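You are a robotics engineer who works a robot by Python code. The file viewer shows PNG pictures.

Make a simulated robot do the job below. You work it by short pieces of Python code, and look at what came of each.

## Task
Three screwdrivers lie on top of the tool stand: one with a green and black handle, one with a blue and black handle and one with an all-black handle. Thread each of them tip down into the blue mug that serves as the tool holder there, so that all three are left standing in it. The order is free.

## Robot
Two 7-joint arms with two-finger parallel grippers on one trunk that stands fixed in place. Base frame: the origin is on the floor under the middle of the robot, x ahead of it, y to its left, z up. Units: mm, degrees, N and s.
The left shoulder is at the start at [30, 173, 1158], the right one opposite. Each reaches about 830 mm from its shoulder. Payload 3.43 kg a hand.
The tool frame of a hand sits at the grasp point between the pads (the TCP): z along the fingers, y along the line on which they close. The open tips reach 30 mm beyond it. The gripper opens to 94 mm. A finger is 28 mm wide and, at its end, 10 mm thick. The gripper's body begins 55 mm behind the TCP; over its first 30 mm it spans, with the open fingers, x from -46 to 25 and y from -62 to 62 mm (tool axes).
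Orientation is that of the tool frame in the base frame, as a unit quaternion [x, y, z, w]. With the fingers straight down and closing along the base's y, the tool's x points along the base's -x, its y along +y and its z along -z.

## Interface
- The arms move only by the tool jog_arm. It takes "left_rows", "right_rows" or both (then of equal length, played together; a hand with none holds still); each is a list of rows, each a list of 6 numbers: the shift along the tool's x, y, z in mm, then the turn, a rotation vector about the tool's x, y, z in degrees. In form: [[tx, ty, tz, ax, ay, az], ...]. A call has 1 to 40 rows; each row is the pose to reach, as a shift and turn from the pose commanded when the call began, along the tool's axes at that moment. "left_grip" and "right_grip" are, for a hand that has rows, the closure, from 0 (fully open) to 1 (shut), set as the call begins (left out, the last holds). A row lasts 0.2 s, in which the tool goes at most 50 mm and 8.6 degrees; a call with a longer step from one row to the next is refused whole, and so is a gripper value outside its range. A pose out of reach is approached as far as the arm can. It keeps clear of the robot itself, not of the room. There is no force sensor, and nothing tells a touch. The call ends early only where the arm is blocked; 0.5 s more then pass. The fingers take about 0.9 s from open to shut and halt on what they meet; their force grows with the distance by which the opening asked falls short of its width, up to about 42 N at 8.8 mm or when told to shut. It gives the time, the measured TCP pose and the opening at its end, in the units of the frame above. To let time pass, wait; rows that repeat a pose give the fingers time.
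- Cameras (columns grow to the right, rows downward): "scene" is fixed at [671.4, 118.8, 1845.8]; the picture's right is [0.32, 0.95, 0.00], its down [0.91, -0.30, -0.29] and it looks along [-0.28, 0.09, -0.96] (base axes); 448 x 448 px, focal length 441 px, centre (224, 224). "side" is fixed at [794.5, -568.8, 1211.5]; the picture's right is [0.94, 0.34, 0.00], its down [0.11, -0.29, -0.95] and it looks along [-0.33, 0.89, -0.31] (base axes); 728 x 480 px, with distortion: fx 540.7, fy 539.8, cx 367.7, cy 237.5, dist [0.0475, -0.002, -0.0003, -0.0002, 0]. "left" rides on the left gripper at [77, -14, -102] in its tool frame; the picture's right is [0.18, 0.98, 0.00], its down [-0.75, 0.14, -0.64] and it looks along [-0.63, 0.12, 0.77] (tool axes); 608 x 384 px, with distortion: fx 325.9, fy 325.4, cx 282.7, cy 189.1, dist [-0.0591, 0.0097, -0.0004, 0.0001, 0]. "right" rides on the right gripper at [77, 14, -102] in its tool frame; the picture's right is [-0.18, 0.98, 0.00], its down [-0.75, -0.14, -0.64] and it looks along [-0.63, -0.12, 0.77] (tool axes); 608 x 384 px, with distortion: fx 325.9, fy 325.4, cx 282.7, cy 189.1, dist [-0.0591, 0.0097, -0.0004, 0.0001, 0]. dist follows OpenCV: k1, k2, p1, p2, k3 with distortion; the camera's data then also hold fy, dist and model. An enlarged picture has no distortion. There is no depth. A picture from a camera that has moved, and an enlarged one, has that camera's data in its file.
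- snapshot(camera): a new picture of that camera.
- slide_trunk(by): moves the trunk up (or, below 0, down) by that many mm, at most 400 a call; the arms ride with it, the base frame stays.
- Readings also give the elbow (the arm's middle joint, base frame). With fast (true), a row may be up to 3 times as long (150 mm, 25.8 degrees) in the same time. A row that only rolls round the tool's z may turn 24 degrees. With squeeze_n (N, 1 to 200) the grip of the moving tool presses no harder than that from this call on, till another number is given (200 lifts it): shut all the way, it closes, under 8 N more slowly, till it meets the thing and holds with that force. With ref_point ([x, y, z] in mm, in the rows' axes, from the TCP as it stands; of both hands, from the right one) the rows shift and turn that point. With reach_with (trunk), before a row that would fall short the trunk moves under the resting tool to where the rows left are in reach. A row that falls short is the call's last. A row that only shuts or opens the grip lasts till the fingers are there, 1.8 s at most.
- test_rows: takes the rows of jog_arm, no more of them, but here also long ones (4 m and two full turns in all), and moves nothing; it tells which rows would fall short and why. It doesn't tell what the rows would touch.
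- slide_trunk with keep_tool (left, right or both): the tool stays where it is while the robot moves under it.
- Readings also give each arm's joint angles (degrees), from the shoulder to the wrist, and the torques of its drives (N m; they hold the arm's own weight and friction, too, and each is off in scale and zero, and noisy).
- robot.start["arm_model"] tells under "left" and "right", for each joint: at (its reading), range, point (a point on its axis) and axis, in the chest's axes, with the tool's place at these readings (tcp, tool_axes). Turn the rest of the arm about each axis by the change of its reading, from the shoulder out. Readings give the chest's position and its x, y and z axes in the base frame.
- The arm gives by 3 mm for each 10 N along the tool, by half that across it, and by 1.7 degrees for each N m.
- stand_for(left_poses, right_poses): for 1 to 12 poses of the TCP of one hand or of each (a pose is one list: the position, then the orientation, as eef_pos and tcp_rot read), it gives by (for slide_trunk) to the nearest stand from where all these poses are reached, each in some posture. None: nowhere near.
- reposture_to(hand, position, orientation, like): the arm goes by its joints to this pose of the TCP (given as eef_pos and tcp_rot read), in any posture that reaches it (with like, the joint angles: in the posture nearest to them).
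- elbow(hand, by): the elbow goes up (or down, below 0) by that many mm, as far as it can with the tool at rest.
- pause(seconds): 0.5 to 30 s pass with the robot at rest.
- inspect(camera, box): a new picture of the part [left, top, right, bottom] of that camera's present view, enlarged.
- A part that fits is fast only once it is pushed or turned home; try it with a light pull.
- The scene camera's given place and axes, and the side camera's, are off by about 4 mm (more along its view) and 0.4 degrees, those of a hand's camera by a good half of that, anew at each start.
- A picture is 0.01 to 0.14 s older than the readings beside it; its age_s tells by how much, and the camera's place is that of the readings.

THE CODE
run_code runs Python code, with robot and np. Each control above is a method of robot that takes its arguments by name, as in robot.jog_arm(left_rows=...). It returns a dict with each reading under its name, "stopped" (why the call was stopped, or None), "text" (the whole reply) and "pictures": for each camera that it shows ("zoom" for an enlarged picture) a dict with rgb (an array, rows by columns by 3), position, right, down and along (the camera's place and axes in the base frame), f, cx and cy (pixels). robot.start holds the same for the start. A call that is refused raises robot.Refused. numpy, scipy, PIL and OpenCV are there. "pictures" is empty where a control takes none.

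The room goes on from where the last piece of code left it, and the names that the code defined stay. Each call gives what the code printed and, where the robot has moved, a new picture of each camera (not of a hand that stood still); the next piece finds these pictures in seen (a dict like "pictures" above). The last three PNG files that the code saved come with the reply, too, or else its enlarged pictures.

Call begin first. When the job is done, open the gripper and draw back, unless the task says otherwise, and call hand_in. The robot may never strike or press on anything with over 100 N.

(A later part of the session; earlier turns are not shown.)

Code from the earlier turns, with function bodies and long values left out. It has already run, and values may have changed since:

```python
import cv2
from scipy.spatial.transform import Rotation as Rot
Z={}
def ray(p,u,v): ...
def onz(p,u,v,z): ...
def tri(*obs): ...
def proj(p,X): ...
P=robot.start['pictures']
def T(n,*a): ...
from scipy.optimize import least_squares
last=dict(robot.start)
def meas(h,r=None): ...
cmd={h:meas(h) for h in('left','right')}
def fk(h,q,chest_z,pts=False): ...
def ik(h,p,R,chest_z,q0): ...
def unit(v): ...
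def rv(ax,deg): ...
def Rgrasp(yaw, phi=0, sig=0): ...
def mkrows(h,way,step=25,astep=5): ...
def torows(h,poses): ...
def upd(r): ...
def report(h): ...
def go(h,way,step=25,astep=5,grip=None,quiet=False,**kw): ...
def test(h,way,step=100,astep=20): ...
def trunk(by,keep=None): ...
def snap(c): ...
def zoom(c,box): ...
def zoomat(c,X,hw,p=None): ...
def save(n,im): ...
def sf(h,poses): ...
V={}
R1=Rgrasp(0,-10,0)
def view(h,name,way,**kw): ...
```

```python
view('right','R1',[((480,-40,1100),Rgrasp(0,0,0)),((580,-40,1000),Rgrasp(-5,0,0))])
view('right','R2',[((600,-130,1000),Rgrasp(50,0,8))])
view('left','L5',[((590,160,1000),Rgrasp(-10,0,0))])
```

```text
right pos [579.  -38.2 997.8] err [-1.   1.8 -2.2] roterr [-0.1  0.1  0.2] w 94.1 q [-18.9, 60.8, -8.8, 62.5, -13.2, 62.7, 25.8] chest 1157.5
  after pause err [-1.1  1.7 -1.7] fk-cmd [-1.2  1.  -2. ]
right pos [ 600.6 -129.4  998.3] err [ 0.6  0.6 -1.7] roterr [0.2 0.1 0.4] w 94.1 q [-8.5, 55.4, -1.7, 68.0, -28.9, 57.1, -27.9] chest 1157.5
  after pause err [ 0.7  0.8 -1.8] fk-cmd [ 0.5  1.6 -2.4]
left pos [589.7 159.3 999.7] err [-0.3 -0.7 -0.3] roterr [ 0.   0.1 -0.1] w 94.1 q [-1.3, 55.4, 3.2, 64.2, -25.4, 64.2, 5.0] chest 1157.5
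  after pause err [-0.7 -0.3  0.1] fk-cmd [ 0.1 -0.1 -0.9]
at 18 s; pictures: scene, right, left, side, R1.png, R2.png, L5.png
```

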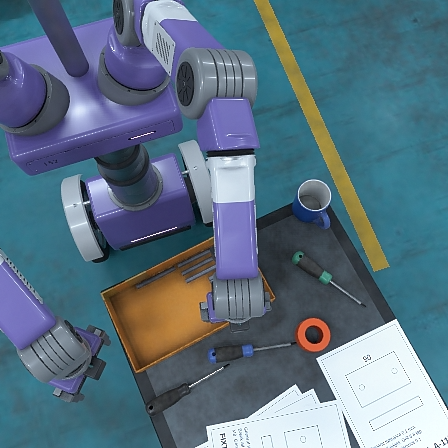

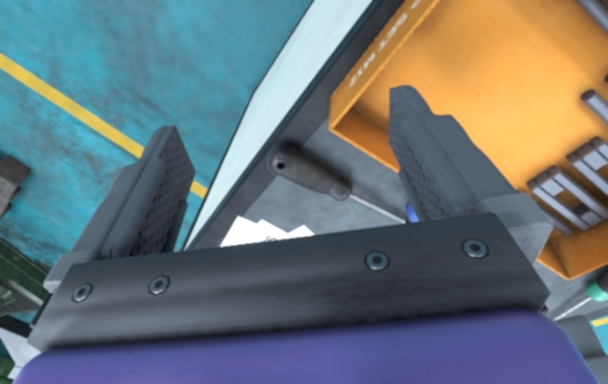

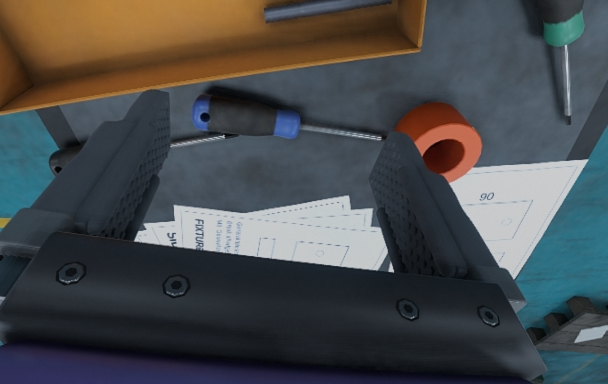

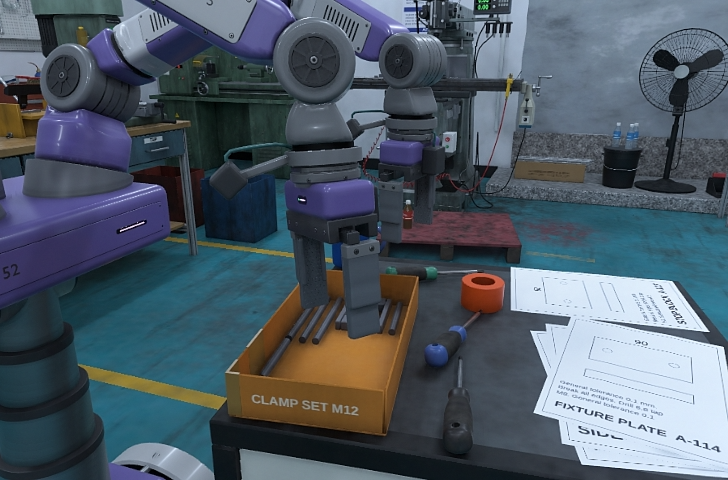

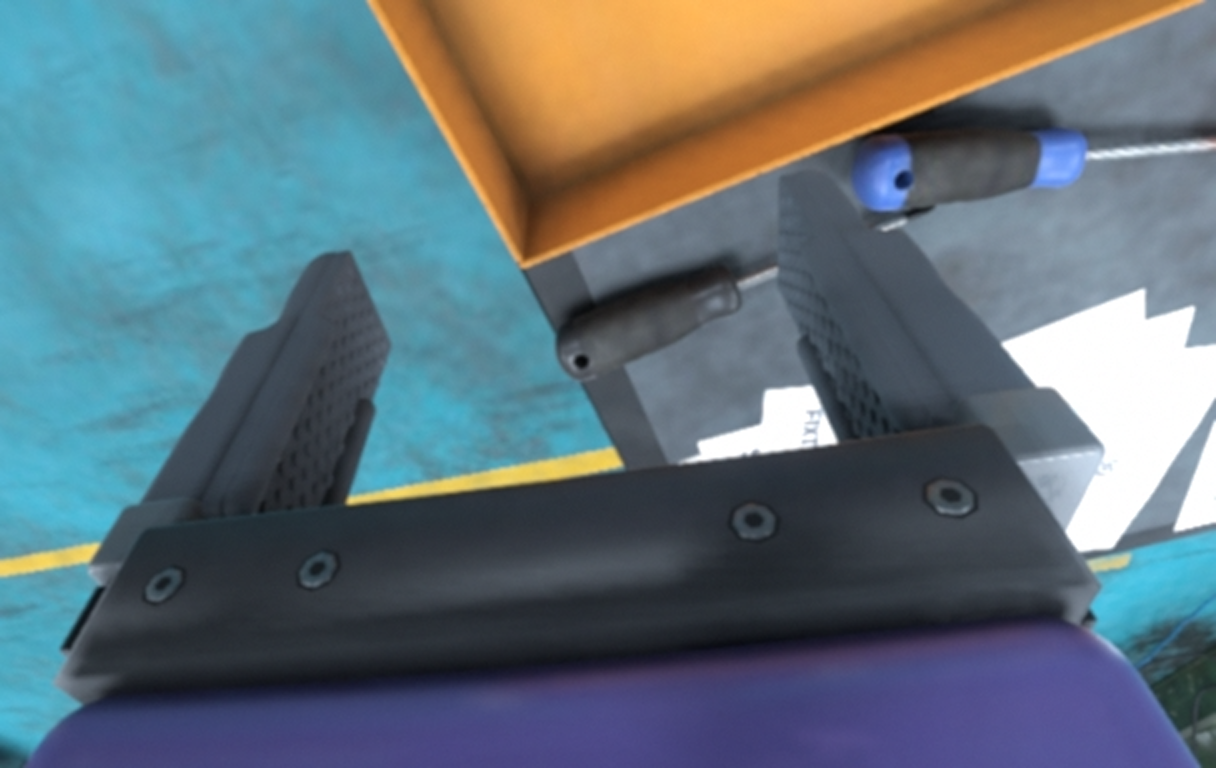

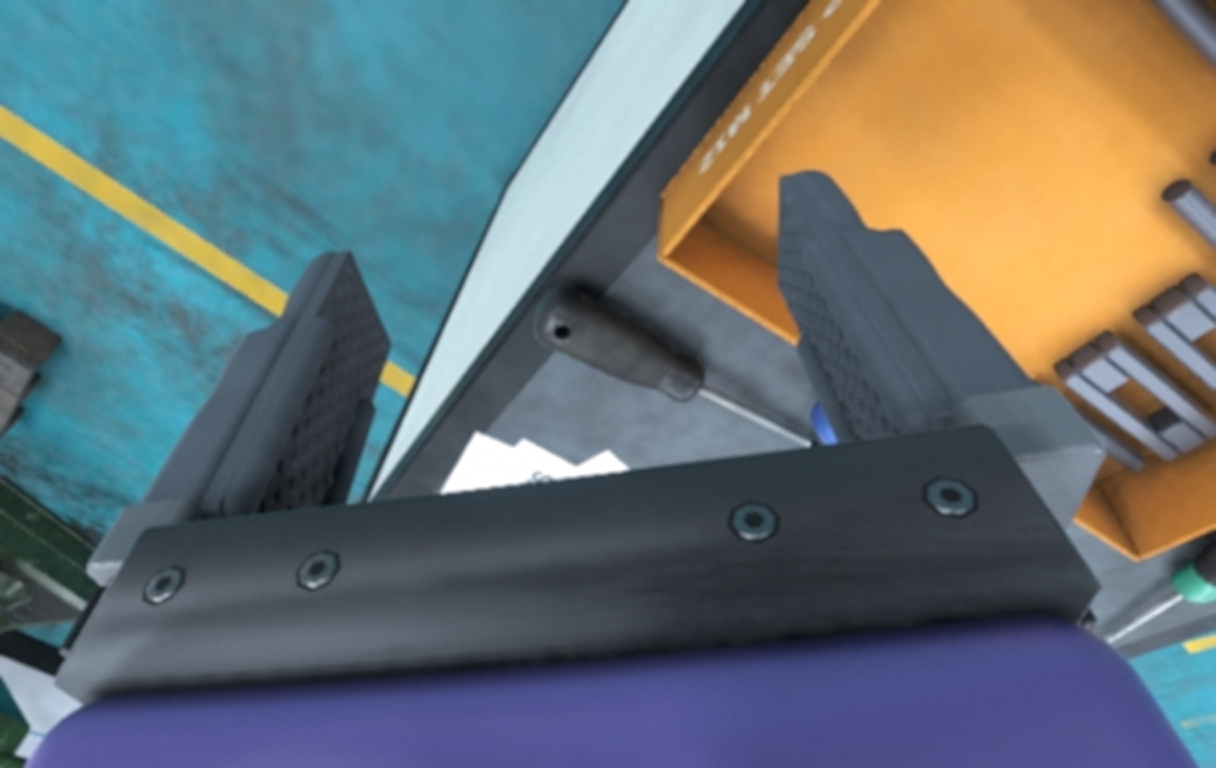

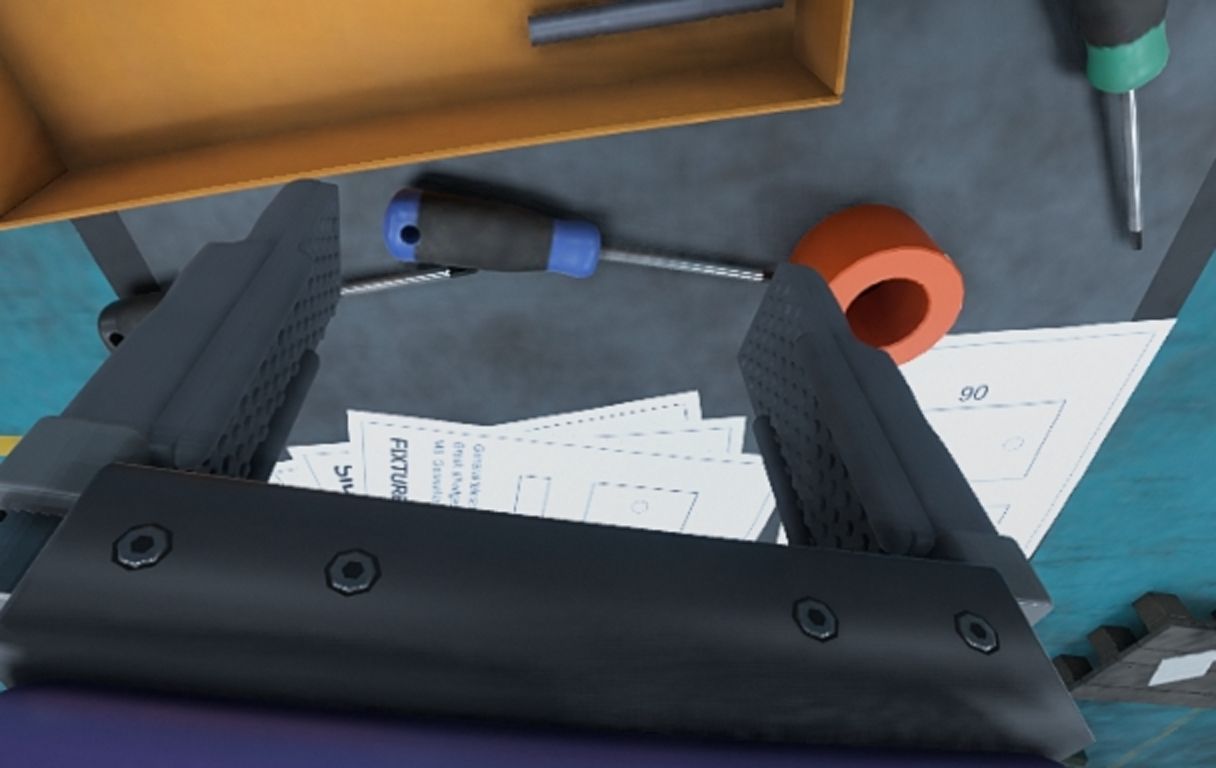

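```python
OBS={
'L1':dict(gh=(431,283),gt=(574,506),gs=(509,405)),
'L2':dict(gh=(440,291),gs=(452,412)),
'L3':dict(gh=(559,258),gt=(330,441),gs=(428,353),tFL=(306,81)),
'L4':dict(gh=(857,166),tFL=(587,272),tape=(611,453),bs=(376,330),ks=(50,285),P2=(449,476)),
'L5':dict(bh=(409,234),bs=(600,254),gt=(1137,249),gs=(1127,91),tFL=(841,102),kh=(116,339),P1=(348,410),P2=(697,391),P3=(746,417),PA2=(1177,318),tape=(889,312)),
'R1':dict(kh=(581,361),bh=(904,180),ks=(738,284),bs=(1086,155),tFR=(523,266),P2=(1145,288),P3=(1195,306),P1=(764,390)),
'R2':dict(kh=(562,331),ks=(700,390),tFR=(660,259),tFL=(1138,559),P1=(611,450))}
OBS={k:{n:(u/2,v/2) for n,(u,v) in d.items()} for k,d in OBS.items()}
OBS.update({
'sc_mug':dict(mug=(166.5,130),gh=(115,360)),
'sc_g':dict(gh=(123,91),gt=(349,266),gs=(224,178),tape=(169,361),tFL=(35,235),PA1=(176,442)),
'sc_b':dict(bh=(208,201),bt=(427,171),bs=(312,189),kh=(42,342),kt=(249,229),ks=(143,288),tFR=(3,248),tFL=(369,53),P1=(188,391),P2=(425,280)),
'si_mug':dict(mug=(147.5,111),gh=(300,284),gt=(633,298),gs=(465,305),tape=(630,334),tFL=(394,319)),
'si_b':dict(bh=(312,147),bt=(435,56),kh=(366,359),kt=(379,178),tFR=(179,268),PA1=(514,55),P1=(572,326),P2=(566,109),P3=(605,90)),
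'l_mug':dict(mug=(364,77),gh=(267,185),gt=(364,326),gs=(321,260),tape=(218,344)),
'scene':dict(PA2=(397,320),tNL=(237,227),tNR=(101,292)),
'side':dict(PA2=(511,267),tNL=(311,269),tNR=(226,374))})
def camR(p): 
    M=np.stack([p['right'],p['down'],p['along']],1);U,_,Vt=np.linalg.svd(M);return U@Vt
MOUNT={}
for h in('left','right'):
    ps=[];Rs=[]
    for k,p in V.items():
        if p['hand']==h:
            t,R=p['tcp'];ps.append(R.T@(p['position']-t));Rs.append(R.T@camR(p))
    print(h,np.array(ps))
    MOUNT[h]=(np.mean(ps,0),Rot.from_matrix(Rs).mean().as_matrix())
ALL=dict(V);ALL.update(Z);ALL['scene']=P['scene'];ALL['side']=P['side']
Z['l_mug']['hand']='left';Z['l_mug']['tcp']=meas('left',robot.start);Z['l_mug']['cmd']=Z['l_mug']['tcp']
def kind(k): return ALL[k].get('hand') or ('scene' if k.startswith('sc') else 'side')
def midpose(p):
    (a,A),(b,B)=p['tcp'],p['cmd'];return (a+b)/2,Rot.from_matrix([A,B]).mean().as_matrix()
def fixcam(p,kd,c,e=np.zeros(6),pose=None):
    q=dict(p)
    if kd in('left','right'):
        t,R=pose or midpose(p);t=t+e[:3];R=Rot.from_rotvec(np.radians(e[3:])).as_matrix()@R
        m,M=MOUNT[kd];pos=t+R@(m+c[:3]);C=R@M@Rot.from_rotvec(np.radians(c[3:])).as_matrix()
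    else:
        pos=P[kd]['position']+c[:3];C=camR(P[kd])@Rot.from_rotvec(np.radians(c[3:])).as_matrix()
    q['position']=pos;q['right'],q['down'],q['along']=C.T;return q
KD=['left','right','scene','side']
def bundle():
    global CAL,LM
    names=sorted({n for d in OBS.values() for n in d});hv=[k for k in OBS if kind(k) in KD[:2]]
    X0=np.array([tri(*[(ALL[k],*d[n]) for k,d in OBS.items() if n in d])[0] for n in names])
    def f(x,pr=False):
        c=x[:24].reshape(4,6);e=x[24:24+6*len(hv)].reshape(-1,6);X=x[24+6*len(hv):].reshape(-1,3);out=[]
        for k,d in OBS.items():
            kd=kind(k);q=fixcam(ALL[k],kd,c[KD.index(kd)],e[hv.index(k)] if k in hv else np.zeros(6))
            r=proj(q,X[[names.index(n) for n in d]])-np.array(list(d.values()))
            sg=1.5 if k in Z else 0.8
            out.append((r/sg).ravel())
            if pr:print(k,dict(zip(d,np.round(np.linalg.norm(r,axis=1),1).tolist())))
        out.append((c/np.array([[1.8]*3+[.2]*3]*2+[[3.5]*3+[.35]*3]*2)).ravel());out.append((e/np.array([.7]*3+[.12]*3)).ravel())
        return np.concatenate(out)
    r=least_squares(f,np.r_[np.zeros(24+6*len(hv)),X0.ravel()],loss='soft_l1',f_scale=2)
    f(r.x,True);CAL=dict(zip(KD,r.x[:24].reshape(4,6)));LM=dict(zip(names,r.x[24+6*len(hv):].reshape(-1,3)))
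    for k,v in CAL.items():print(k,np.round(v,2).tolist())
    for k,v in LM.items():print(k,v)
bundle()
for h,pts in [('left',[(338,186),(340,297),(780,264),(738,358)]),('right',[(350,251),(390,350),(780,178),(779,280)])]:
    q=fixcam(P[h],h,CAL[h],pose=(np.zeros(3),np.eye(3)))
    print(h,[onz(q,u/2,v/2,30) for u,v in pts])
```

```text
left [[  76.4  -15.5  -99.9]
 [  76.7  -15.1 -100.1]
 [  76.9  -13.5  -99.9]
 [  76.8  -14.  -100.6]
 [  76.1  -14.7 -100.1]]
right [[  77.9   13.4  -99.7]
 [  76.8   14.5 -100.6]]
L1 {'gh': 0.1, 'gt': 1.0, 'gs': 0.4}
L2 {'gh': 0.6, 'gs': 1.0}
L3 {'gh': 0.1, 'gt': 0.2, 'gs': 1.1, 'tFL': 0.4}
L4 {'gh': 0.5, 'tFL': 0.3, 'tape': 0.6, 'bs': 0.7, 'ks': 0.4, 'P2': 0.4}
L5 {'bh': 0.4, 'bs': 0.5, 'gt': 0.4, 'gs': 0.6, 'tFL': 0.4, 'kh': 0.4, 'P1': 0.3, 'P2': 0.2, 'P3': 0.3, 'PA2': 0.3, 'tape': 1.2}
R1 {'kh': 0.4, 'bh': 0.3, 'ks': 1.3, 'bs': 0.6, 'tFR': 0.5, 'P2': 0.0, 'P3': 0.3, 'P1': 0.8}
R2 {'kh': 0.4, 'ks': 0.9, 'tFR': 0.6, 'tFL': 0.6, 'P1': 0.9}
sc_mug {'mug': 0.7, 'gh': 0.8}
sc_g {'gh': 0.3, 'gt': 0.9, 'gs': 4.6, 'tape': 1.4, 'tFL': 0.2, 'PA1': 0.8}
sc_b {'bh': 0.5, 'bt': 0.1, 'bs': 2.4, 'kh': 0.6, 'kt': 0.6, 'ks': 1.0, 'tFR': 0.4, 'tFL': 0.5, 'P1': 0.7, 'P2': 1.6}
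si_mug {'mug': 1.6, 'gh': 1.4, 'gt': 1.3, 'gs': 2.9, 'tape': 1.0, 'tFL': 0.8}
si_b {'bh': 0.2, 'bt': 0.1, 'kh': 0.4, 'kt': 0.4, 'tFR': 0.6, 'PA1': 0.8, 'P1': 0.5, 'P2': 0.2, 'P3': 0.7}
l_mug {'mug': 2.6, 'gh': 1.3, 'gt': 1.6, 'gs': 1.9, 'tape': 0.4}
scene {'PA2': 0.8, 'tNL': 1.1, 'tNR': 1.0}
side {'PA2': 0.3, 'tNL': 0.8, 'tNR': 0.5}
left [-0.8, 2.11, 1.66, -0.12, 0.35, -0.24]
right [-0.21, -0.39, -1.9, -0.13, 0.05, -0.05]
scene [-1.28, -2.34, 1.49, -0.02, -0.29, 0.1]
side [-0.51, 0.66, -1.57, 0.04, -0.02, -0.11]
P1 [789.6  30.1 800.6]
P2 [770.9 246.  800.3]
P3 [791.8 279.5 800.5]
PA1 [733.5 310.  800.1]
PA2 [712.  521.2 799.3]
bh [651.9  93.2 832.3]
bs [668.6 181.2 817.7]
bt [687.9 280.5 805.1]
gh [506.6 355.6 832.4]
gs [584.6 405.3 813.5]
gt [664.1 461.9 806. ]
kh [712.9 -68.5 832.4]
ks [699.7  20.2 815.3]
kt [683.7 118.9 806.2]
mug [391.9 423.6 896.1]
tFL [581.7 260.8 859.3]
tFR [634.5 -74.1 860.6]
tNL [395.3 233.4 858. ]
tNR [ 446.5 -103.5  858.1]
tape [682.4 316.9 844.5]
left [array([ 12.4, -48. ,  30. ]), array([-15.6, -48.2,  30. ]), array([12.2, 49.6, 30. ]), array([-15.3,  49.8,  30. ])]
right [array([ 14.2, -48.1,  30. ]), array([-14.8, -49.1,  30. ]), array([14.2, 48.4, 30. ]), array([-11.5,  48.7,  30. ])]
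at 18 s; pictures: none, as the robot has not moved
```

```python
def cal(p,kd=None):
    kd=kd or p.get('hand')
    return fixcam(p,kd,CAL[kd])
C={k:cal(p,kind(k)) for k,p in ALL.items()}
def circ(c,r,n=(0,0,1),N=60):
    n=unit(n);u=unit(np.cross(n,[1,0,0.01]) if abs(n[0])<.9 else np.cross(n,[0,1,0]));v=np.cross(n,u);t=np.linspace(0,2*np.pi,N)
    return np.array(c)+r*(np.outer(np.cos(t),u)+np.outer(np.sin(t),v))
def overlay(p,curves,ctr=None,hw=None,out=480,dots=True):
    H,W=p['rgb'].shape[:2]
    if ctr is None: u0,v0,s,size=0,0,out/H,(int(W*out/H),out)
    else:
        u,v=proj(p,ctr)[0];hp=hw*p['f']/((np.array(ctr)-p['position'])@p['along']);u0,v0=u-hp,v-hp;s=out/(2*hp);size=(out,out)
    M=np.array([[s,0,(0.5-u0)*s-.5],[0,s,(0.5-v0)*s-.5]])
    im=cv2.warpAffine(np.ascontiguousarray(p['rgb']),M,size,flags=cv2.INTER_CUBIC)
    for c in curves:
        for u,v in (proj(p,c)-[u0,v0])*s:
            if abs(u)<5000 and abs(v)<5000: cv2.circle(im,(int(u),int(v)),1,(255,0,0),-1)
    return im
m=LM['mug']
cur=[circ(m,39.5),circ([m[0],m[1],805],35)]
ims=[overlay(C[k],cur,m-[0,0,30],85,420) for k in('L1','L2','l_mug','sc_mug','si_mug','side')]
save('ov',np.vstack([np.hstack(ims[:3]),np.hstack(ims[3:])]))
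def rect(p,o,a,z,L=(-30,210),Wd=30,s=5):
    a=unit([a[0],a[1],0]);n=np.array([-a[1],a[0],0]);tt,ww=np.meshgrid(np.arange(L[0],L[1],1/s),np.arange(Wd,-Wd,-1/s))
    X=np.array([o[0],o[1],z])+tt[...,None]*a+ww[...,None]*n
    uv=proj(p,X.reshape(-1,3)).reshape(*tt.shape,2).astype(np.float32)-0.5
    im=cv2.remap(np.ascontiguousarray(p['rgb']),uv[...,0],uv[...,1],cv2.INTER_CUBIC)
    im=(255*(im/255.)**0.6).astype(np.uint8)
    for t in range(L[0],L[1],10):
        for w in(-20,-16,0,16,20): cv2.circle(im,(int((t-L[0])*s),int((Wd-w)*s)),1,(255,255,0) if t%50 else (255,0,0),-1)
    return im
save('rect',np.vstack([rect(C['sc_g'],LM['gh'],LM['gt']-LM['gh'],815.5),rect(C['sc_b'],LM['bh'],LM['bt']-LM['bh'],815.5),rect(C['sc_b'],LM['kh'],LM['kt']-LM['kh'],815.5)]))
```

```text
at 18 s; pictures: ov.png, rect.png
```

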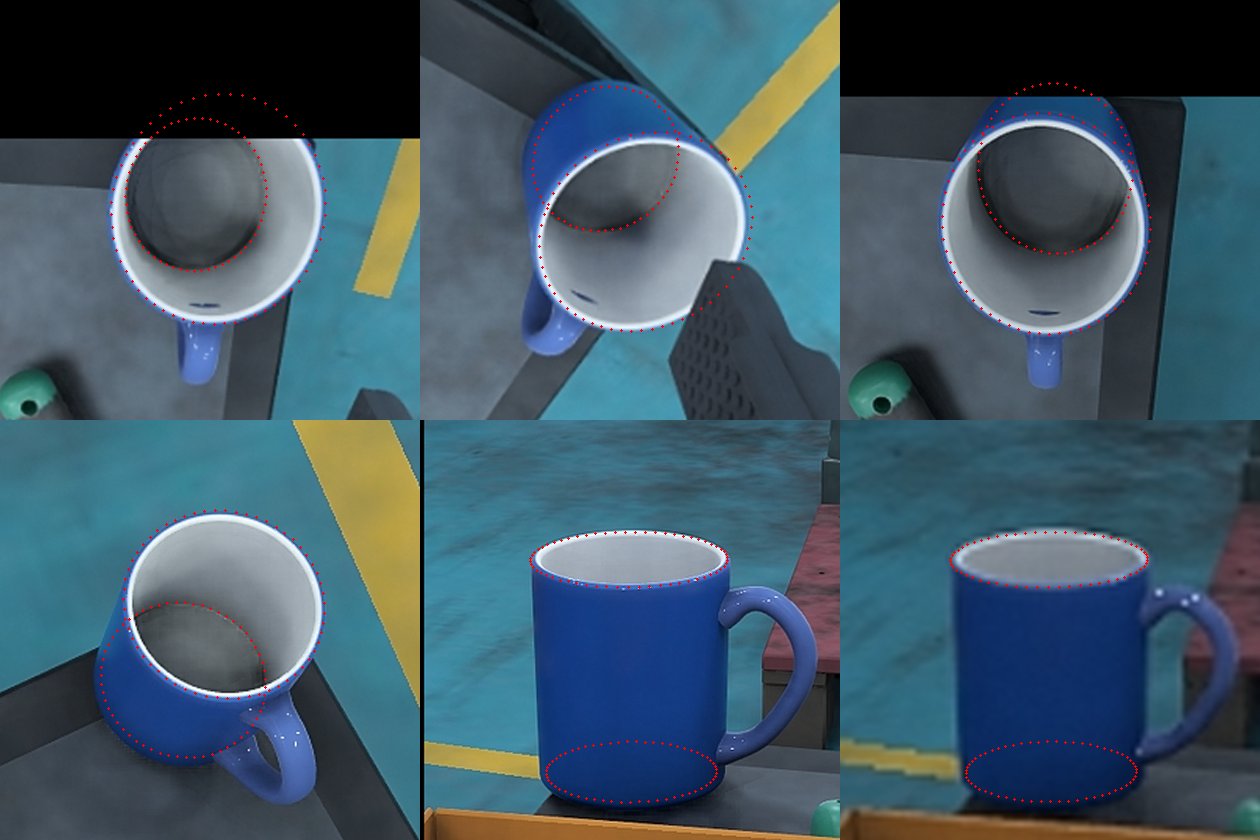

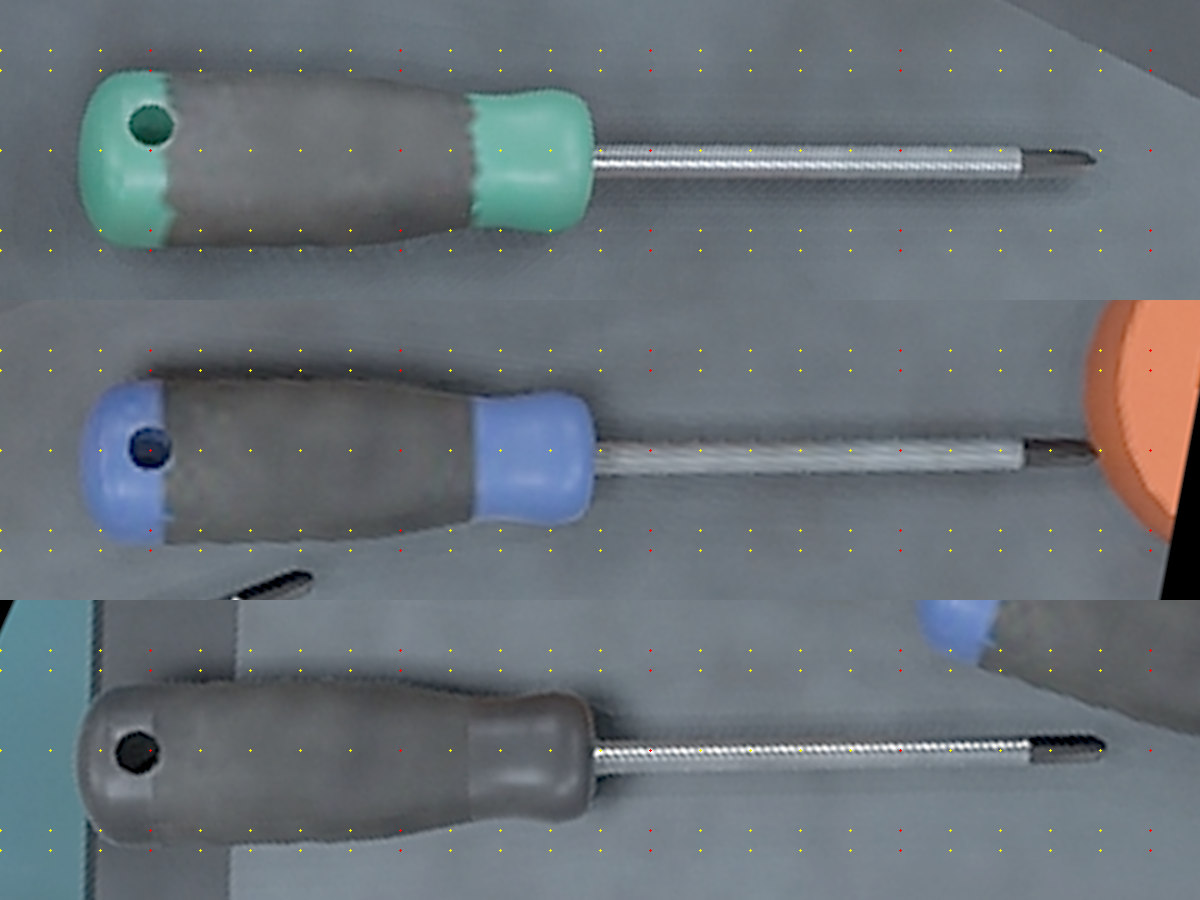

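```python
MUG=np.array([392,423.3,896.5])
def sd(h,t,off,dyaw=0):
    a=LM[t]-LM[h];yaw=np.degrees(np.arctan2(a[1],a[0]))+dyaw;a=np.array([np.cos(np.radians(yaw)),np.sin(np.radians(yaw)),0]);n=np.array([-a[1],a[0],0])
    H=LM[h]+off*n;H[2]=818.8;ax=unit(a-[0,0,0.066])
    return dict(H=H,ax=ax,yaw=yaw,a=a,n=n)
SG=sd('gh','gt',-1.8,0);SB=sd('bh','bt',-2.3,0.6);SK=sd('kh','kt',-2.5,0.8)
PROF=[(-14,5),(-10,13),(-3,16),(10,16.5),(25,16.5),(40,16.3),(52,14.8),(65,12.7),(73,12.8),(81,13.3),(87,10),(89,3.2),(120,3.2),(150,3.2),(175,3),(189,1)]
def sdcurve(p,H,ax):
    # silhouette dots
    out=[]
    for t in np.arange(-14,189.1,3.5):
        r=np.interp(t,*np.array(PROF).T);c=H+t*ax;n=unit(np.cross(ax,c-p['position']));out+= [c+r*n,c-r*n]
    return np.array(out)
def fingers(p,R,w):
    pts=np.array([[x,s*(w/2+d),z] for x in(-14,14) for s in(-1,1) for d,z in((0,30),(10,30))])
    return p+pts@R.T
def grasp_pose(S,t,phi,sig,w,clear):
    R=Rgrasp(S['yaw'],phi,sig);c=S['H']+t*S['ax']
    low=fingers(c,R,w)[:,2].min();d=(800+clear-low)/-R[2,2]
    return c-R[:,2]*d,R,d
def hcam(h,p=None):
    p=p or snap(h);p=dict(p);p['tcp']=meas(h);p['cmd']=cmd[h];p['hand']=h;return cal(p)
def fzoom(c,X,hw_mm):
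    p=cal(P[c],c);d=(np.array(X)-p['position'])@p['along'];hw=max(hw_mm*p['f']/d,p['rgb'].shape[1]/12)
    return cal(zoomat(c,X,hw,p),c)
go('right',[((430,-280,1100),Rgrasp(0,0,0))])
pg,Rg,d=grasp_pose(SG,28,22,0,56,3);print(pg,d)
way=[((540,330,1000),Rgrasp(25,10,0)),(pg+[0,0,70],Rg)]
test('left',way+[(pg,Rg)])
go('left',way,grip=0.4)
q=hcam('left');save('ov',overlay(q,[sdcurve(q,SG['H'],SG['ax']),fingers(*cmd['left'],last['left_width'])],out=768))
```

```text
right pos [ 430.5 -280.1 1097.6] err [ 0.5 -0.1 -2.4] roterr [ 0.2 -0.1  0.2] w 94.1 q [-3.6, 17.9, -13.3, 103.7, -18.6, 56.9, 0.7] chest 1157.5
[524.3 365.4 836.1] 20.60432352081141
every row is in reach
left pos [526.2 367.1 905.2] err [ 1.9  1.7 -0.9] roterr [ 0.2  0.1 -0.5] w 55.8 q [2.5, 47.4, -25.3, 97.5, -32.1, 11.4, 44.8] chest 1157.2
at 24 s; pictures: scene, right, left, side, ov.png
```

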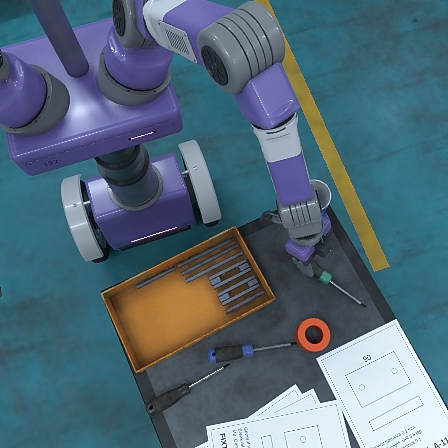

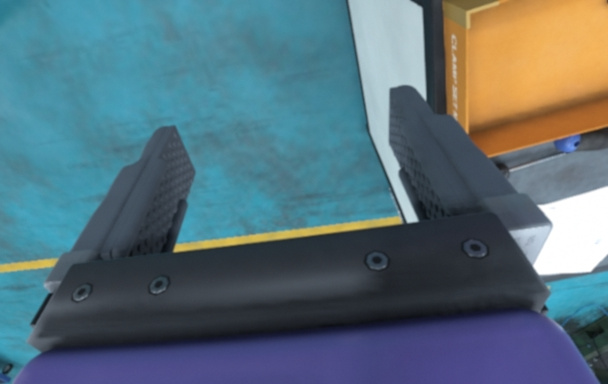

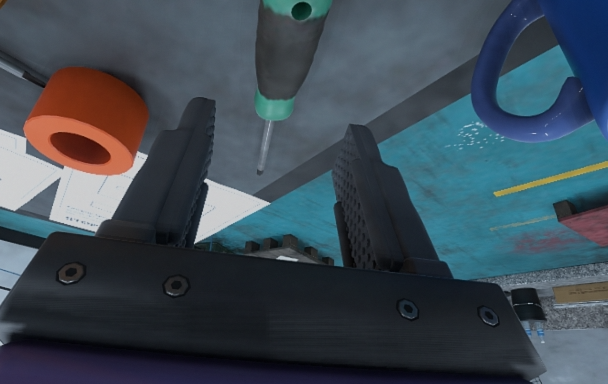

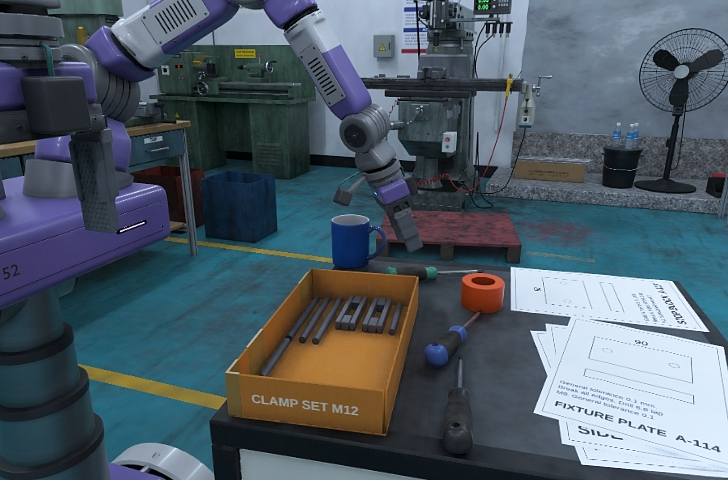

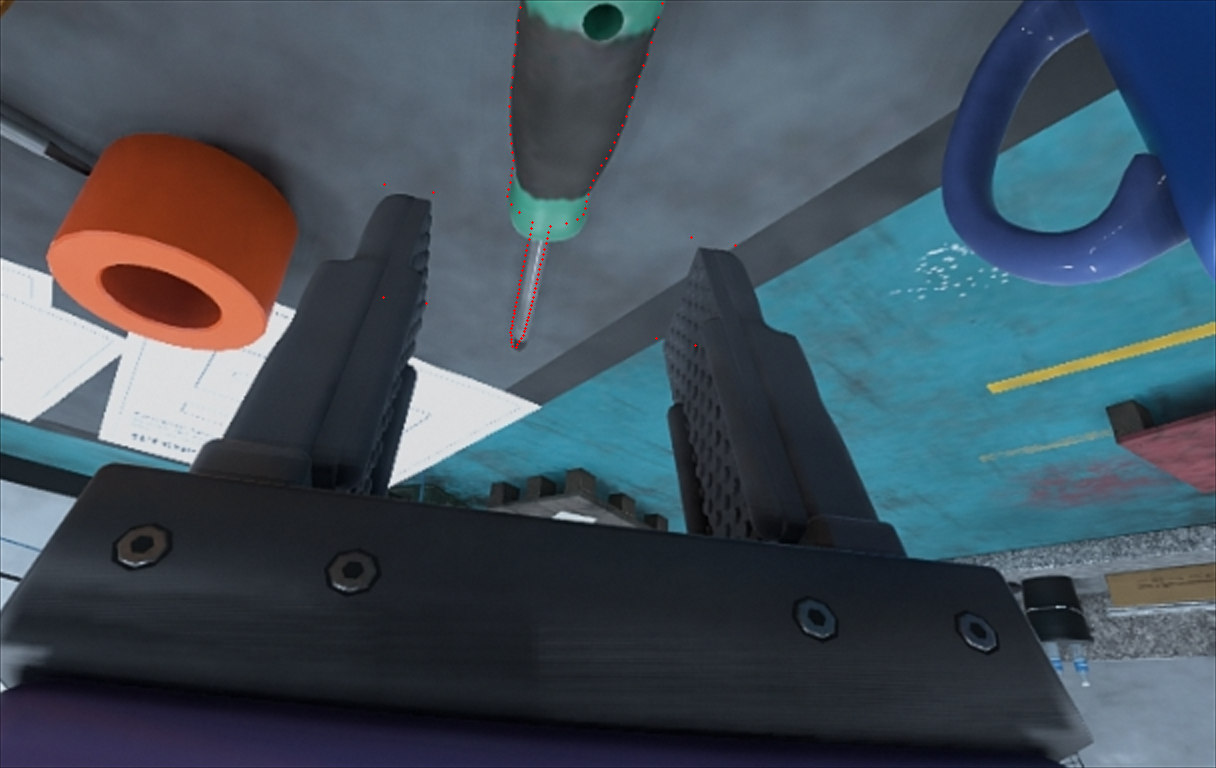

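```python
go('left',[(pg+[0,0,22],Rg)],step=12)
a=fzoom('side',(470,380,870),130);b=fzoom('scene',(470,380,870),130)
```

```text
left pos [525.8 366.9 858.4] err [1.5 1.5 0.3] roterr [ 0.2  0.1 -0.5] w 55.8 q [3.4, 54.5, -27.0, 95.4, -31.2, 6.3, 46.1] chest 1157.2
at 25 s; pictures: scene, left, side, 150_zoom.png, 151_zoom.png
```

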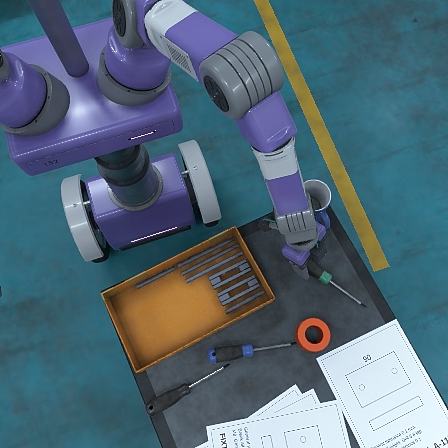

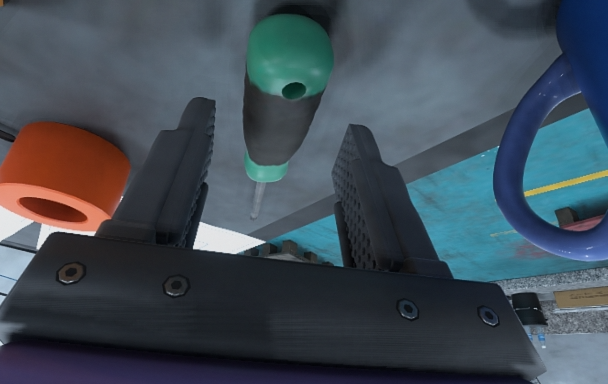

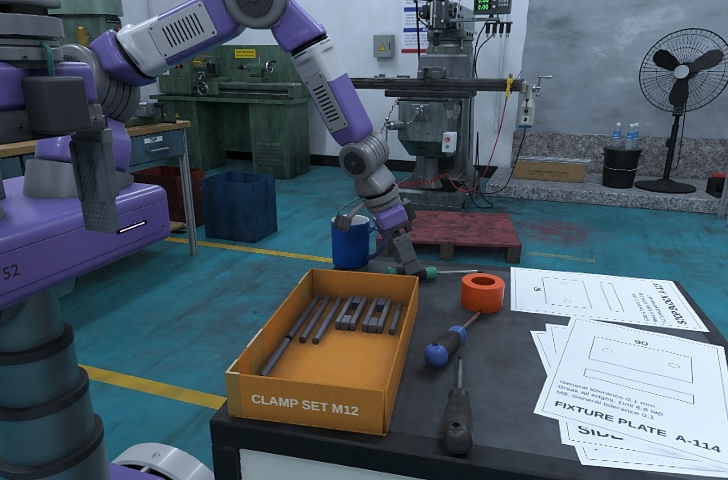

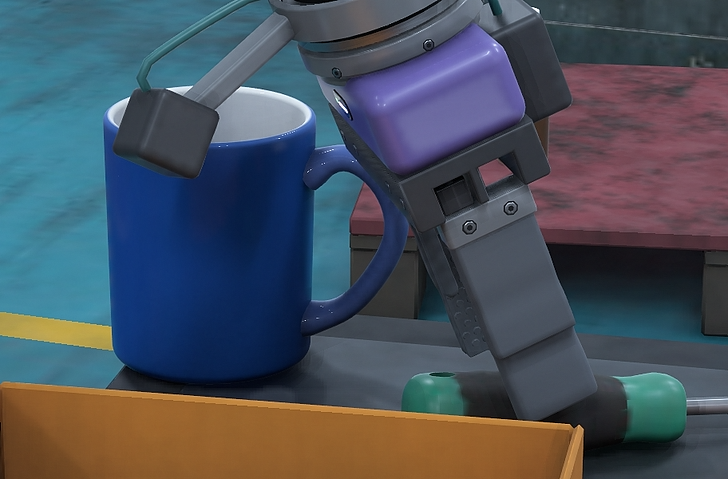

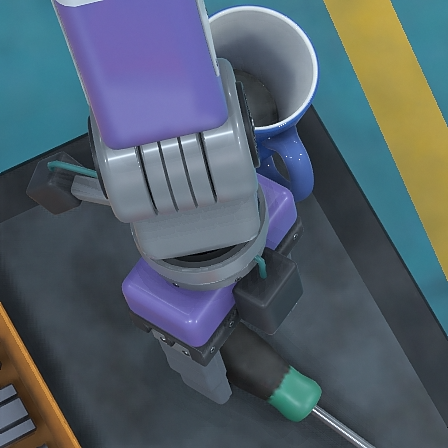

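```python
go('left',[(pg,Rg)],step=6)
print(last['left_joint torques'])
go('left',[(pg,Rg)],grip=1.0,squeeze_n=40)
r=robot.pause(seconds=0.7);upd(r);report('left')
q=hcam('left');save('ov',overlay(q,[sdcurve(q,SG['H'],SG['ax']),fingers(*cmd['left'],last['left_width'])],out=768))
```

```text
left pos [525.9 367.7 835.9] err [ 1.6  2.3 -0.2] roterr [ 0.2  0.1 -0.5] w 55.8 q [4.1, 57.8, -27.5, 93.8, -30.7, 4.4, 46.5] chest 1157.2
[-6.76, -21.38, 0.1, -3.72, 0.0, -0.56, -0.11]
left pos [525.9 367.6 836. ] err [ 1.6  2.2 -0.1] roterr [0.1 0.2 0. ] w 32.8 q [4.0, 57.9, -27.7, 93.8, -30.5, 4.4, 46.7] chest 1157.2
left pos [525.9 367.6 836.1] err [1.6 2.2 0. ] roterr [0.1 0.2 0. ] w 32.8 q [4.0, 57.9, -27.7, 93.8, -30.5, 4.4, 46.7] chest 1157.2
at 28 s; pictures: scene, left, side, ov.png
```

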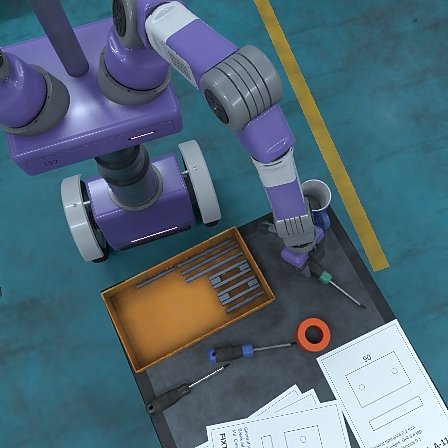

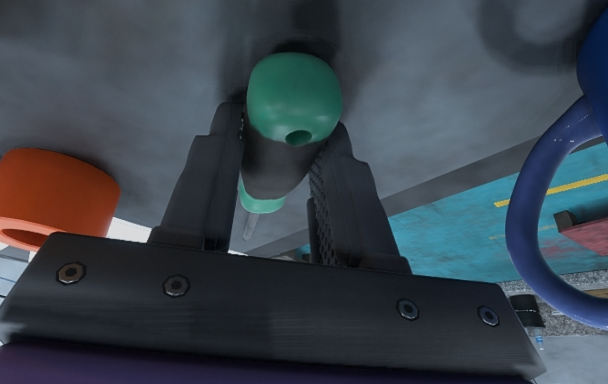

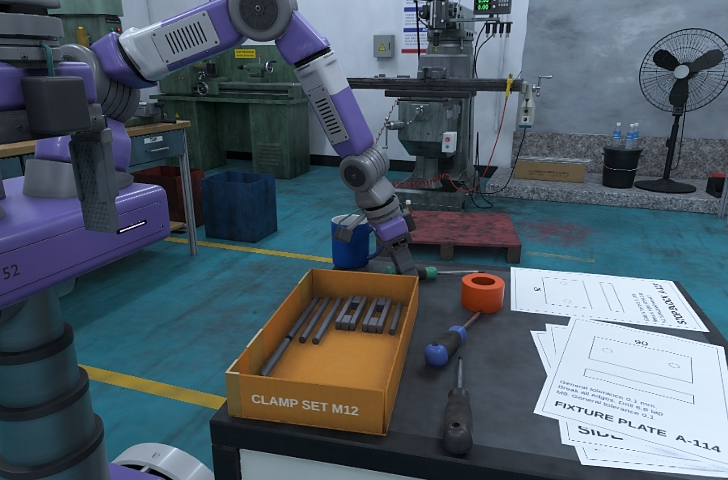

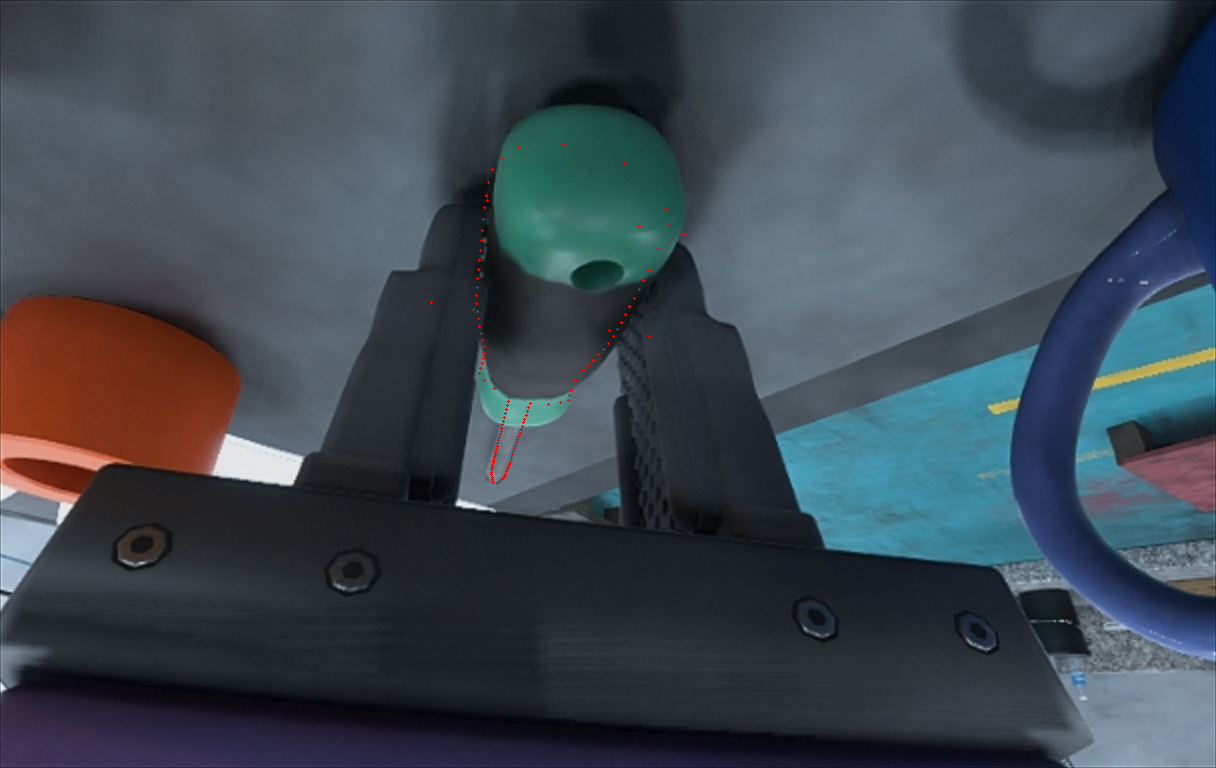

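```python
def attach(h,S):
    p,R=midpose(dict(tcp=meas(h),cmd=cmd[h]));H=R.T@(S['H']-p);ax=R.T@S['ax'];H[1]=0;ax[1]=0;ax=unit(ax)
    return dict(H=H,ax=ax)
TG=attach('left',SG);print(TG['H'],np.round(TG['ax'],3))
def az(a): return np.array([np.cos(np.radians(a)),np.sin(np.radians(a)),0])
def ins_pose(T,tip,A,lean=0,L=0):
    # tool pose with tip at 'tip', gripper pointing to azimuth A, handle leaning 'lean' deg to azimuth L
    ax=T['ax'];f=unit(np.array([0,0,1.])-ax*ax[2]);Bt=np.stack([ax,f,np.cross(ax,f)],1)
    d=np.array([0,0,-1.]);Bw=np.stack([d,az(A),np.cross(d,az(A))],1)
    R=rv(np.cross([0,0,1],az(L)),lean)@Bw@Bt.T
    return np.array(tip,float)-R@(T['H']+189*ax),R
def held(h,T,pose=None):
    p,R=pose or midpose(dict(tcp=meas(h),cmd=cmd[h]));return dict(H=p+R@T['H'],ax=R@T['ax'])
go('left',[(pg+[0,0,20],Rg)],step=7,quiet=True)
go('left',[(pg+[15,-10,120],Rg),(pg+[0,-10,260],Rg)],step=20)
pa,Ra=ins_pose(TG,MUG+[0,0,40],80);print(pa)
pb,Rb=ins_pose(TG,[MUG[0],MUG[1],812],80)
tipf=MUG-28*az(160);tipf[2]=808
pc,Rc=ins_pose(TG,tipf,80,27,160)
test('left',[(pa,Ra),(pb,Rb),(pc,Rc),(pc-Rc[:,2]*70,Rc)],step=60,astep=12)
q=last['left_joint angles']
for p,R in mkrows('left',[(pa,Ra),(pb,Rb),(pc,Rc)],60,12):
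    q,e=ik('left',p,R,1157,q);print(q,round(e,1),held('left',TG,(p,R))['H']+189*held('left',TG,(p,R))['ax'])
```

```text
[26.4  0.   8. ] [-0.9  0.   0.4]
left pos [ 526.1  355.4 1095.2] err [ 1.8  0.  -0.9] roterr [-0.   0.2 -0.1] w 32.8 q [-2.6, 24.8, -18.5, 95.0, -30.3, 38.7, 38.2] chest 1157.5
[ 388.8  404.9 1105.2]
left hand would fall short: row 21 (row 21: joint 4 at its end (1 is at the shoulder); short by 32.0 mm and 0.0 degrees; the last pose is in reach with the trunk moved by 50.0 mm; with reach_with the robot looks for a place from which the rows are in reach)
[ -2.5  25.  -17.5  93.8 -32.4  44.6  30.1] 0.0 [ 660.1  435.6 1056.9]
[ -2.8  25.7 -17.1  92.8 -35.3  49.9  22.5] 0.0 [ 653.7  422.4 1045.3]
[ -3.5  26.3 -16.9  92.6 -38.8  54.4  15.4] 0.0 [ 643.3  409.9 1032.1]
[ -4.5  26.8 -16.9  93.2 -42.8  58.1   8.9] 0.0 [ 629.2  398.8 1018. ]
[ -5.7  27.1 -17.2  94.6 -47.3  61.    2.8] 0.0 [ 611.3  389.6 1003.5]
[ -6.9  27.3 -17.5  96.9 -52.2  63.3  -2.9] 0.0 [589.9 382.9 989.1]
[ -8.2  27.1 -18.   99.9 -57.5  65.   -8.1] 0.0 [565.6 379.  975.5]
[ -9.6  26.8 -18.5 103.6 -63.1  66.2 -12.9] 0.0 [538.8 378.2 963.3]
[-10.8  26.3 -19.2 107.9 -69.1  67.1 -17.3] 0.0 [510.2 380.8 952.8]
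[-12.   25.5 -19.9 112.7 -75.5  67.8 -21.3] 0.0 [480.5 386.7 944.6]
[-13.   24.5 -20.8 117.9 -82.3  68.4 -25.1] 0.0 [450.3 395.9 939. ]
[-13.7  23.4 -21.8 123.3 -89.5  68.9 -28.8] 0.0 [420.6 408.3 936.3]
[-14.2  22.  -23.  128.8 -97.1  69.5 -32.6] 0.0 [392.  423.3 936.5]
[ -11.5   28.9  -22.9  129.3 -100.4   67.7  -24.4] 0.0 [392.  423.3 895. ]
[  -8.8   36.3  -22.6  128.6 -103.4   66.7  -16.7] 0.0 [392.  423.3 853.5]
[  -6.    43.8  -22.   126.8 -106.    66.3  -10. ] 0.0 [392.  423.3 812. ]
[  -3.1   42.2  -21.6  132.2 -115.1   66.3    4.2] 0.0 [401.5 419.8 806.6]
[   0.9   41.2  -21.1  137.1 -124.9   68.3   18.5] 0.0 [410.5 416.6 805.3]
[   5.7   41.2  -20.6  141.3 -135.1   72.1   32.2] 0.0 [418.3 413.7 808. ]
at 33 s; pictures: scene, left, side
```

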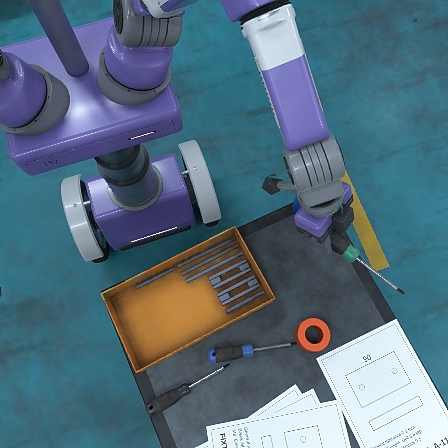

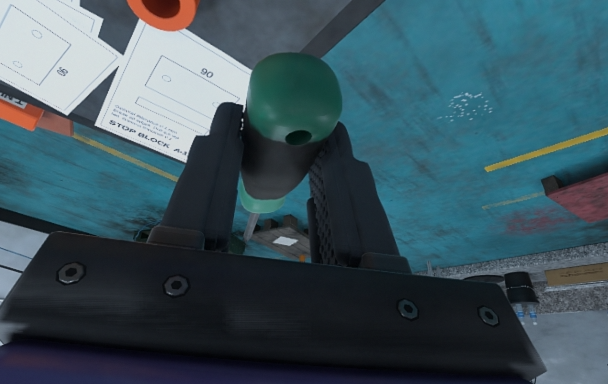

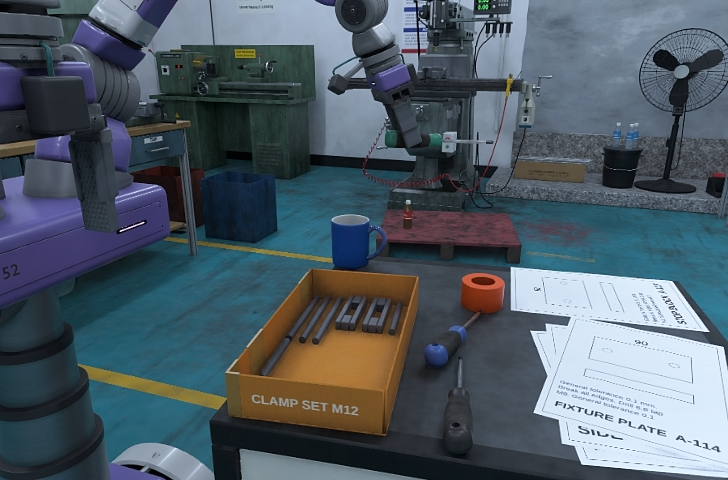

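```python
trunk(120,'left');report('left')
pa,Ra=ins_pose(TG,MUG+[0,0,35],85)
pb,Rb=ins_pose(TG,[MUG[0],MUG[1],812],85)
pc,Rc=ins_pose(TG,tipf,85,27,160)
r=test('left',[(pa+[0,0,20],Ra),(pa,Ra),(pb,Rb),(pc,Rc),(pc-Rc[:,2]*60,Rc),(pc-Rc[:,2]*60+[0,0,100],Rc)],step=60,astep=12)
go('left',[(pa+[0,0,20],Ra),(pa,Ra)],step=20,astep=4)
def check(h,T,extra=(),ctr=None,hw=130):
    ctr=MUG+[0,0,30] if ctr is None else ctr
    ims=[];out={}
    for c in('side','scene'):
        z=fzoom(c,ctr,hw*(1.5 if c=='side' else 1));out[c]=z
        cur=[circ(MUG,39.5,N=30)]+[sdcurve(z,S['H'],S['ax']) for S in extra]
        if T is not None: S=held(h,T);cur.append(sdcurve(z,S['H'],S['ax']))
        ims.append(overlay(z,cur,ctr,hw,640))
    save('ov',np.hstack(ims));return out
zz=check('left',TG,ctr=MUG+[0,0,90],hw=160)
```

```text
left pos [ 526.4  356.6 1095. ] err [ 2.1  1.2 -1.1] roterr [ 0.1  0.2 -0.1] w 32.7 q [0.2, 37.3, -22.2, 99.8, -34.6, 20.9, 45.7] chest 1276.6
every row is in reach
left pos [ 393.3  407.2 1099.4] err [ 2.9  2.5 -0.8] roterr [ 0.2 -0.1  0. ] w 32.7 q [-14.1, 48.1, -31.3, 122.7, -96.8, 60.0, -11.6] chest 1276.7
at 43 s; pictures: scene, right, left, side, ov.png
```

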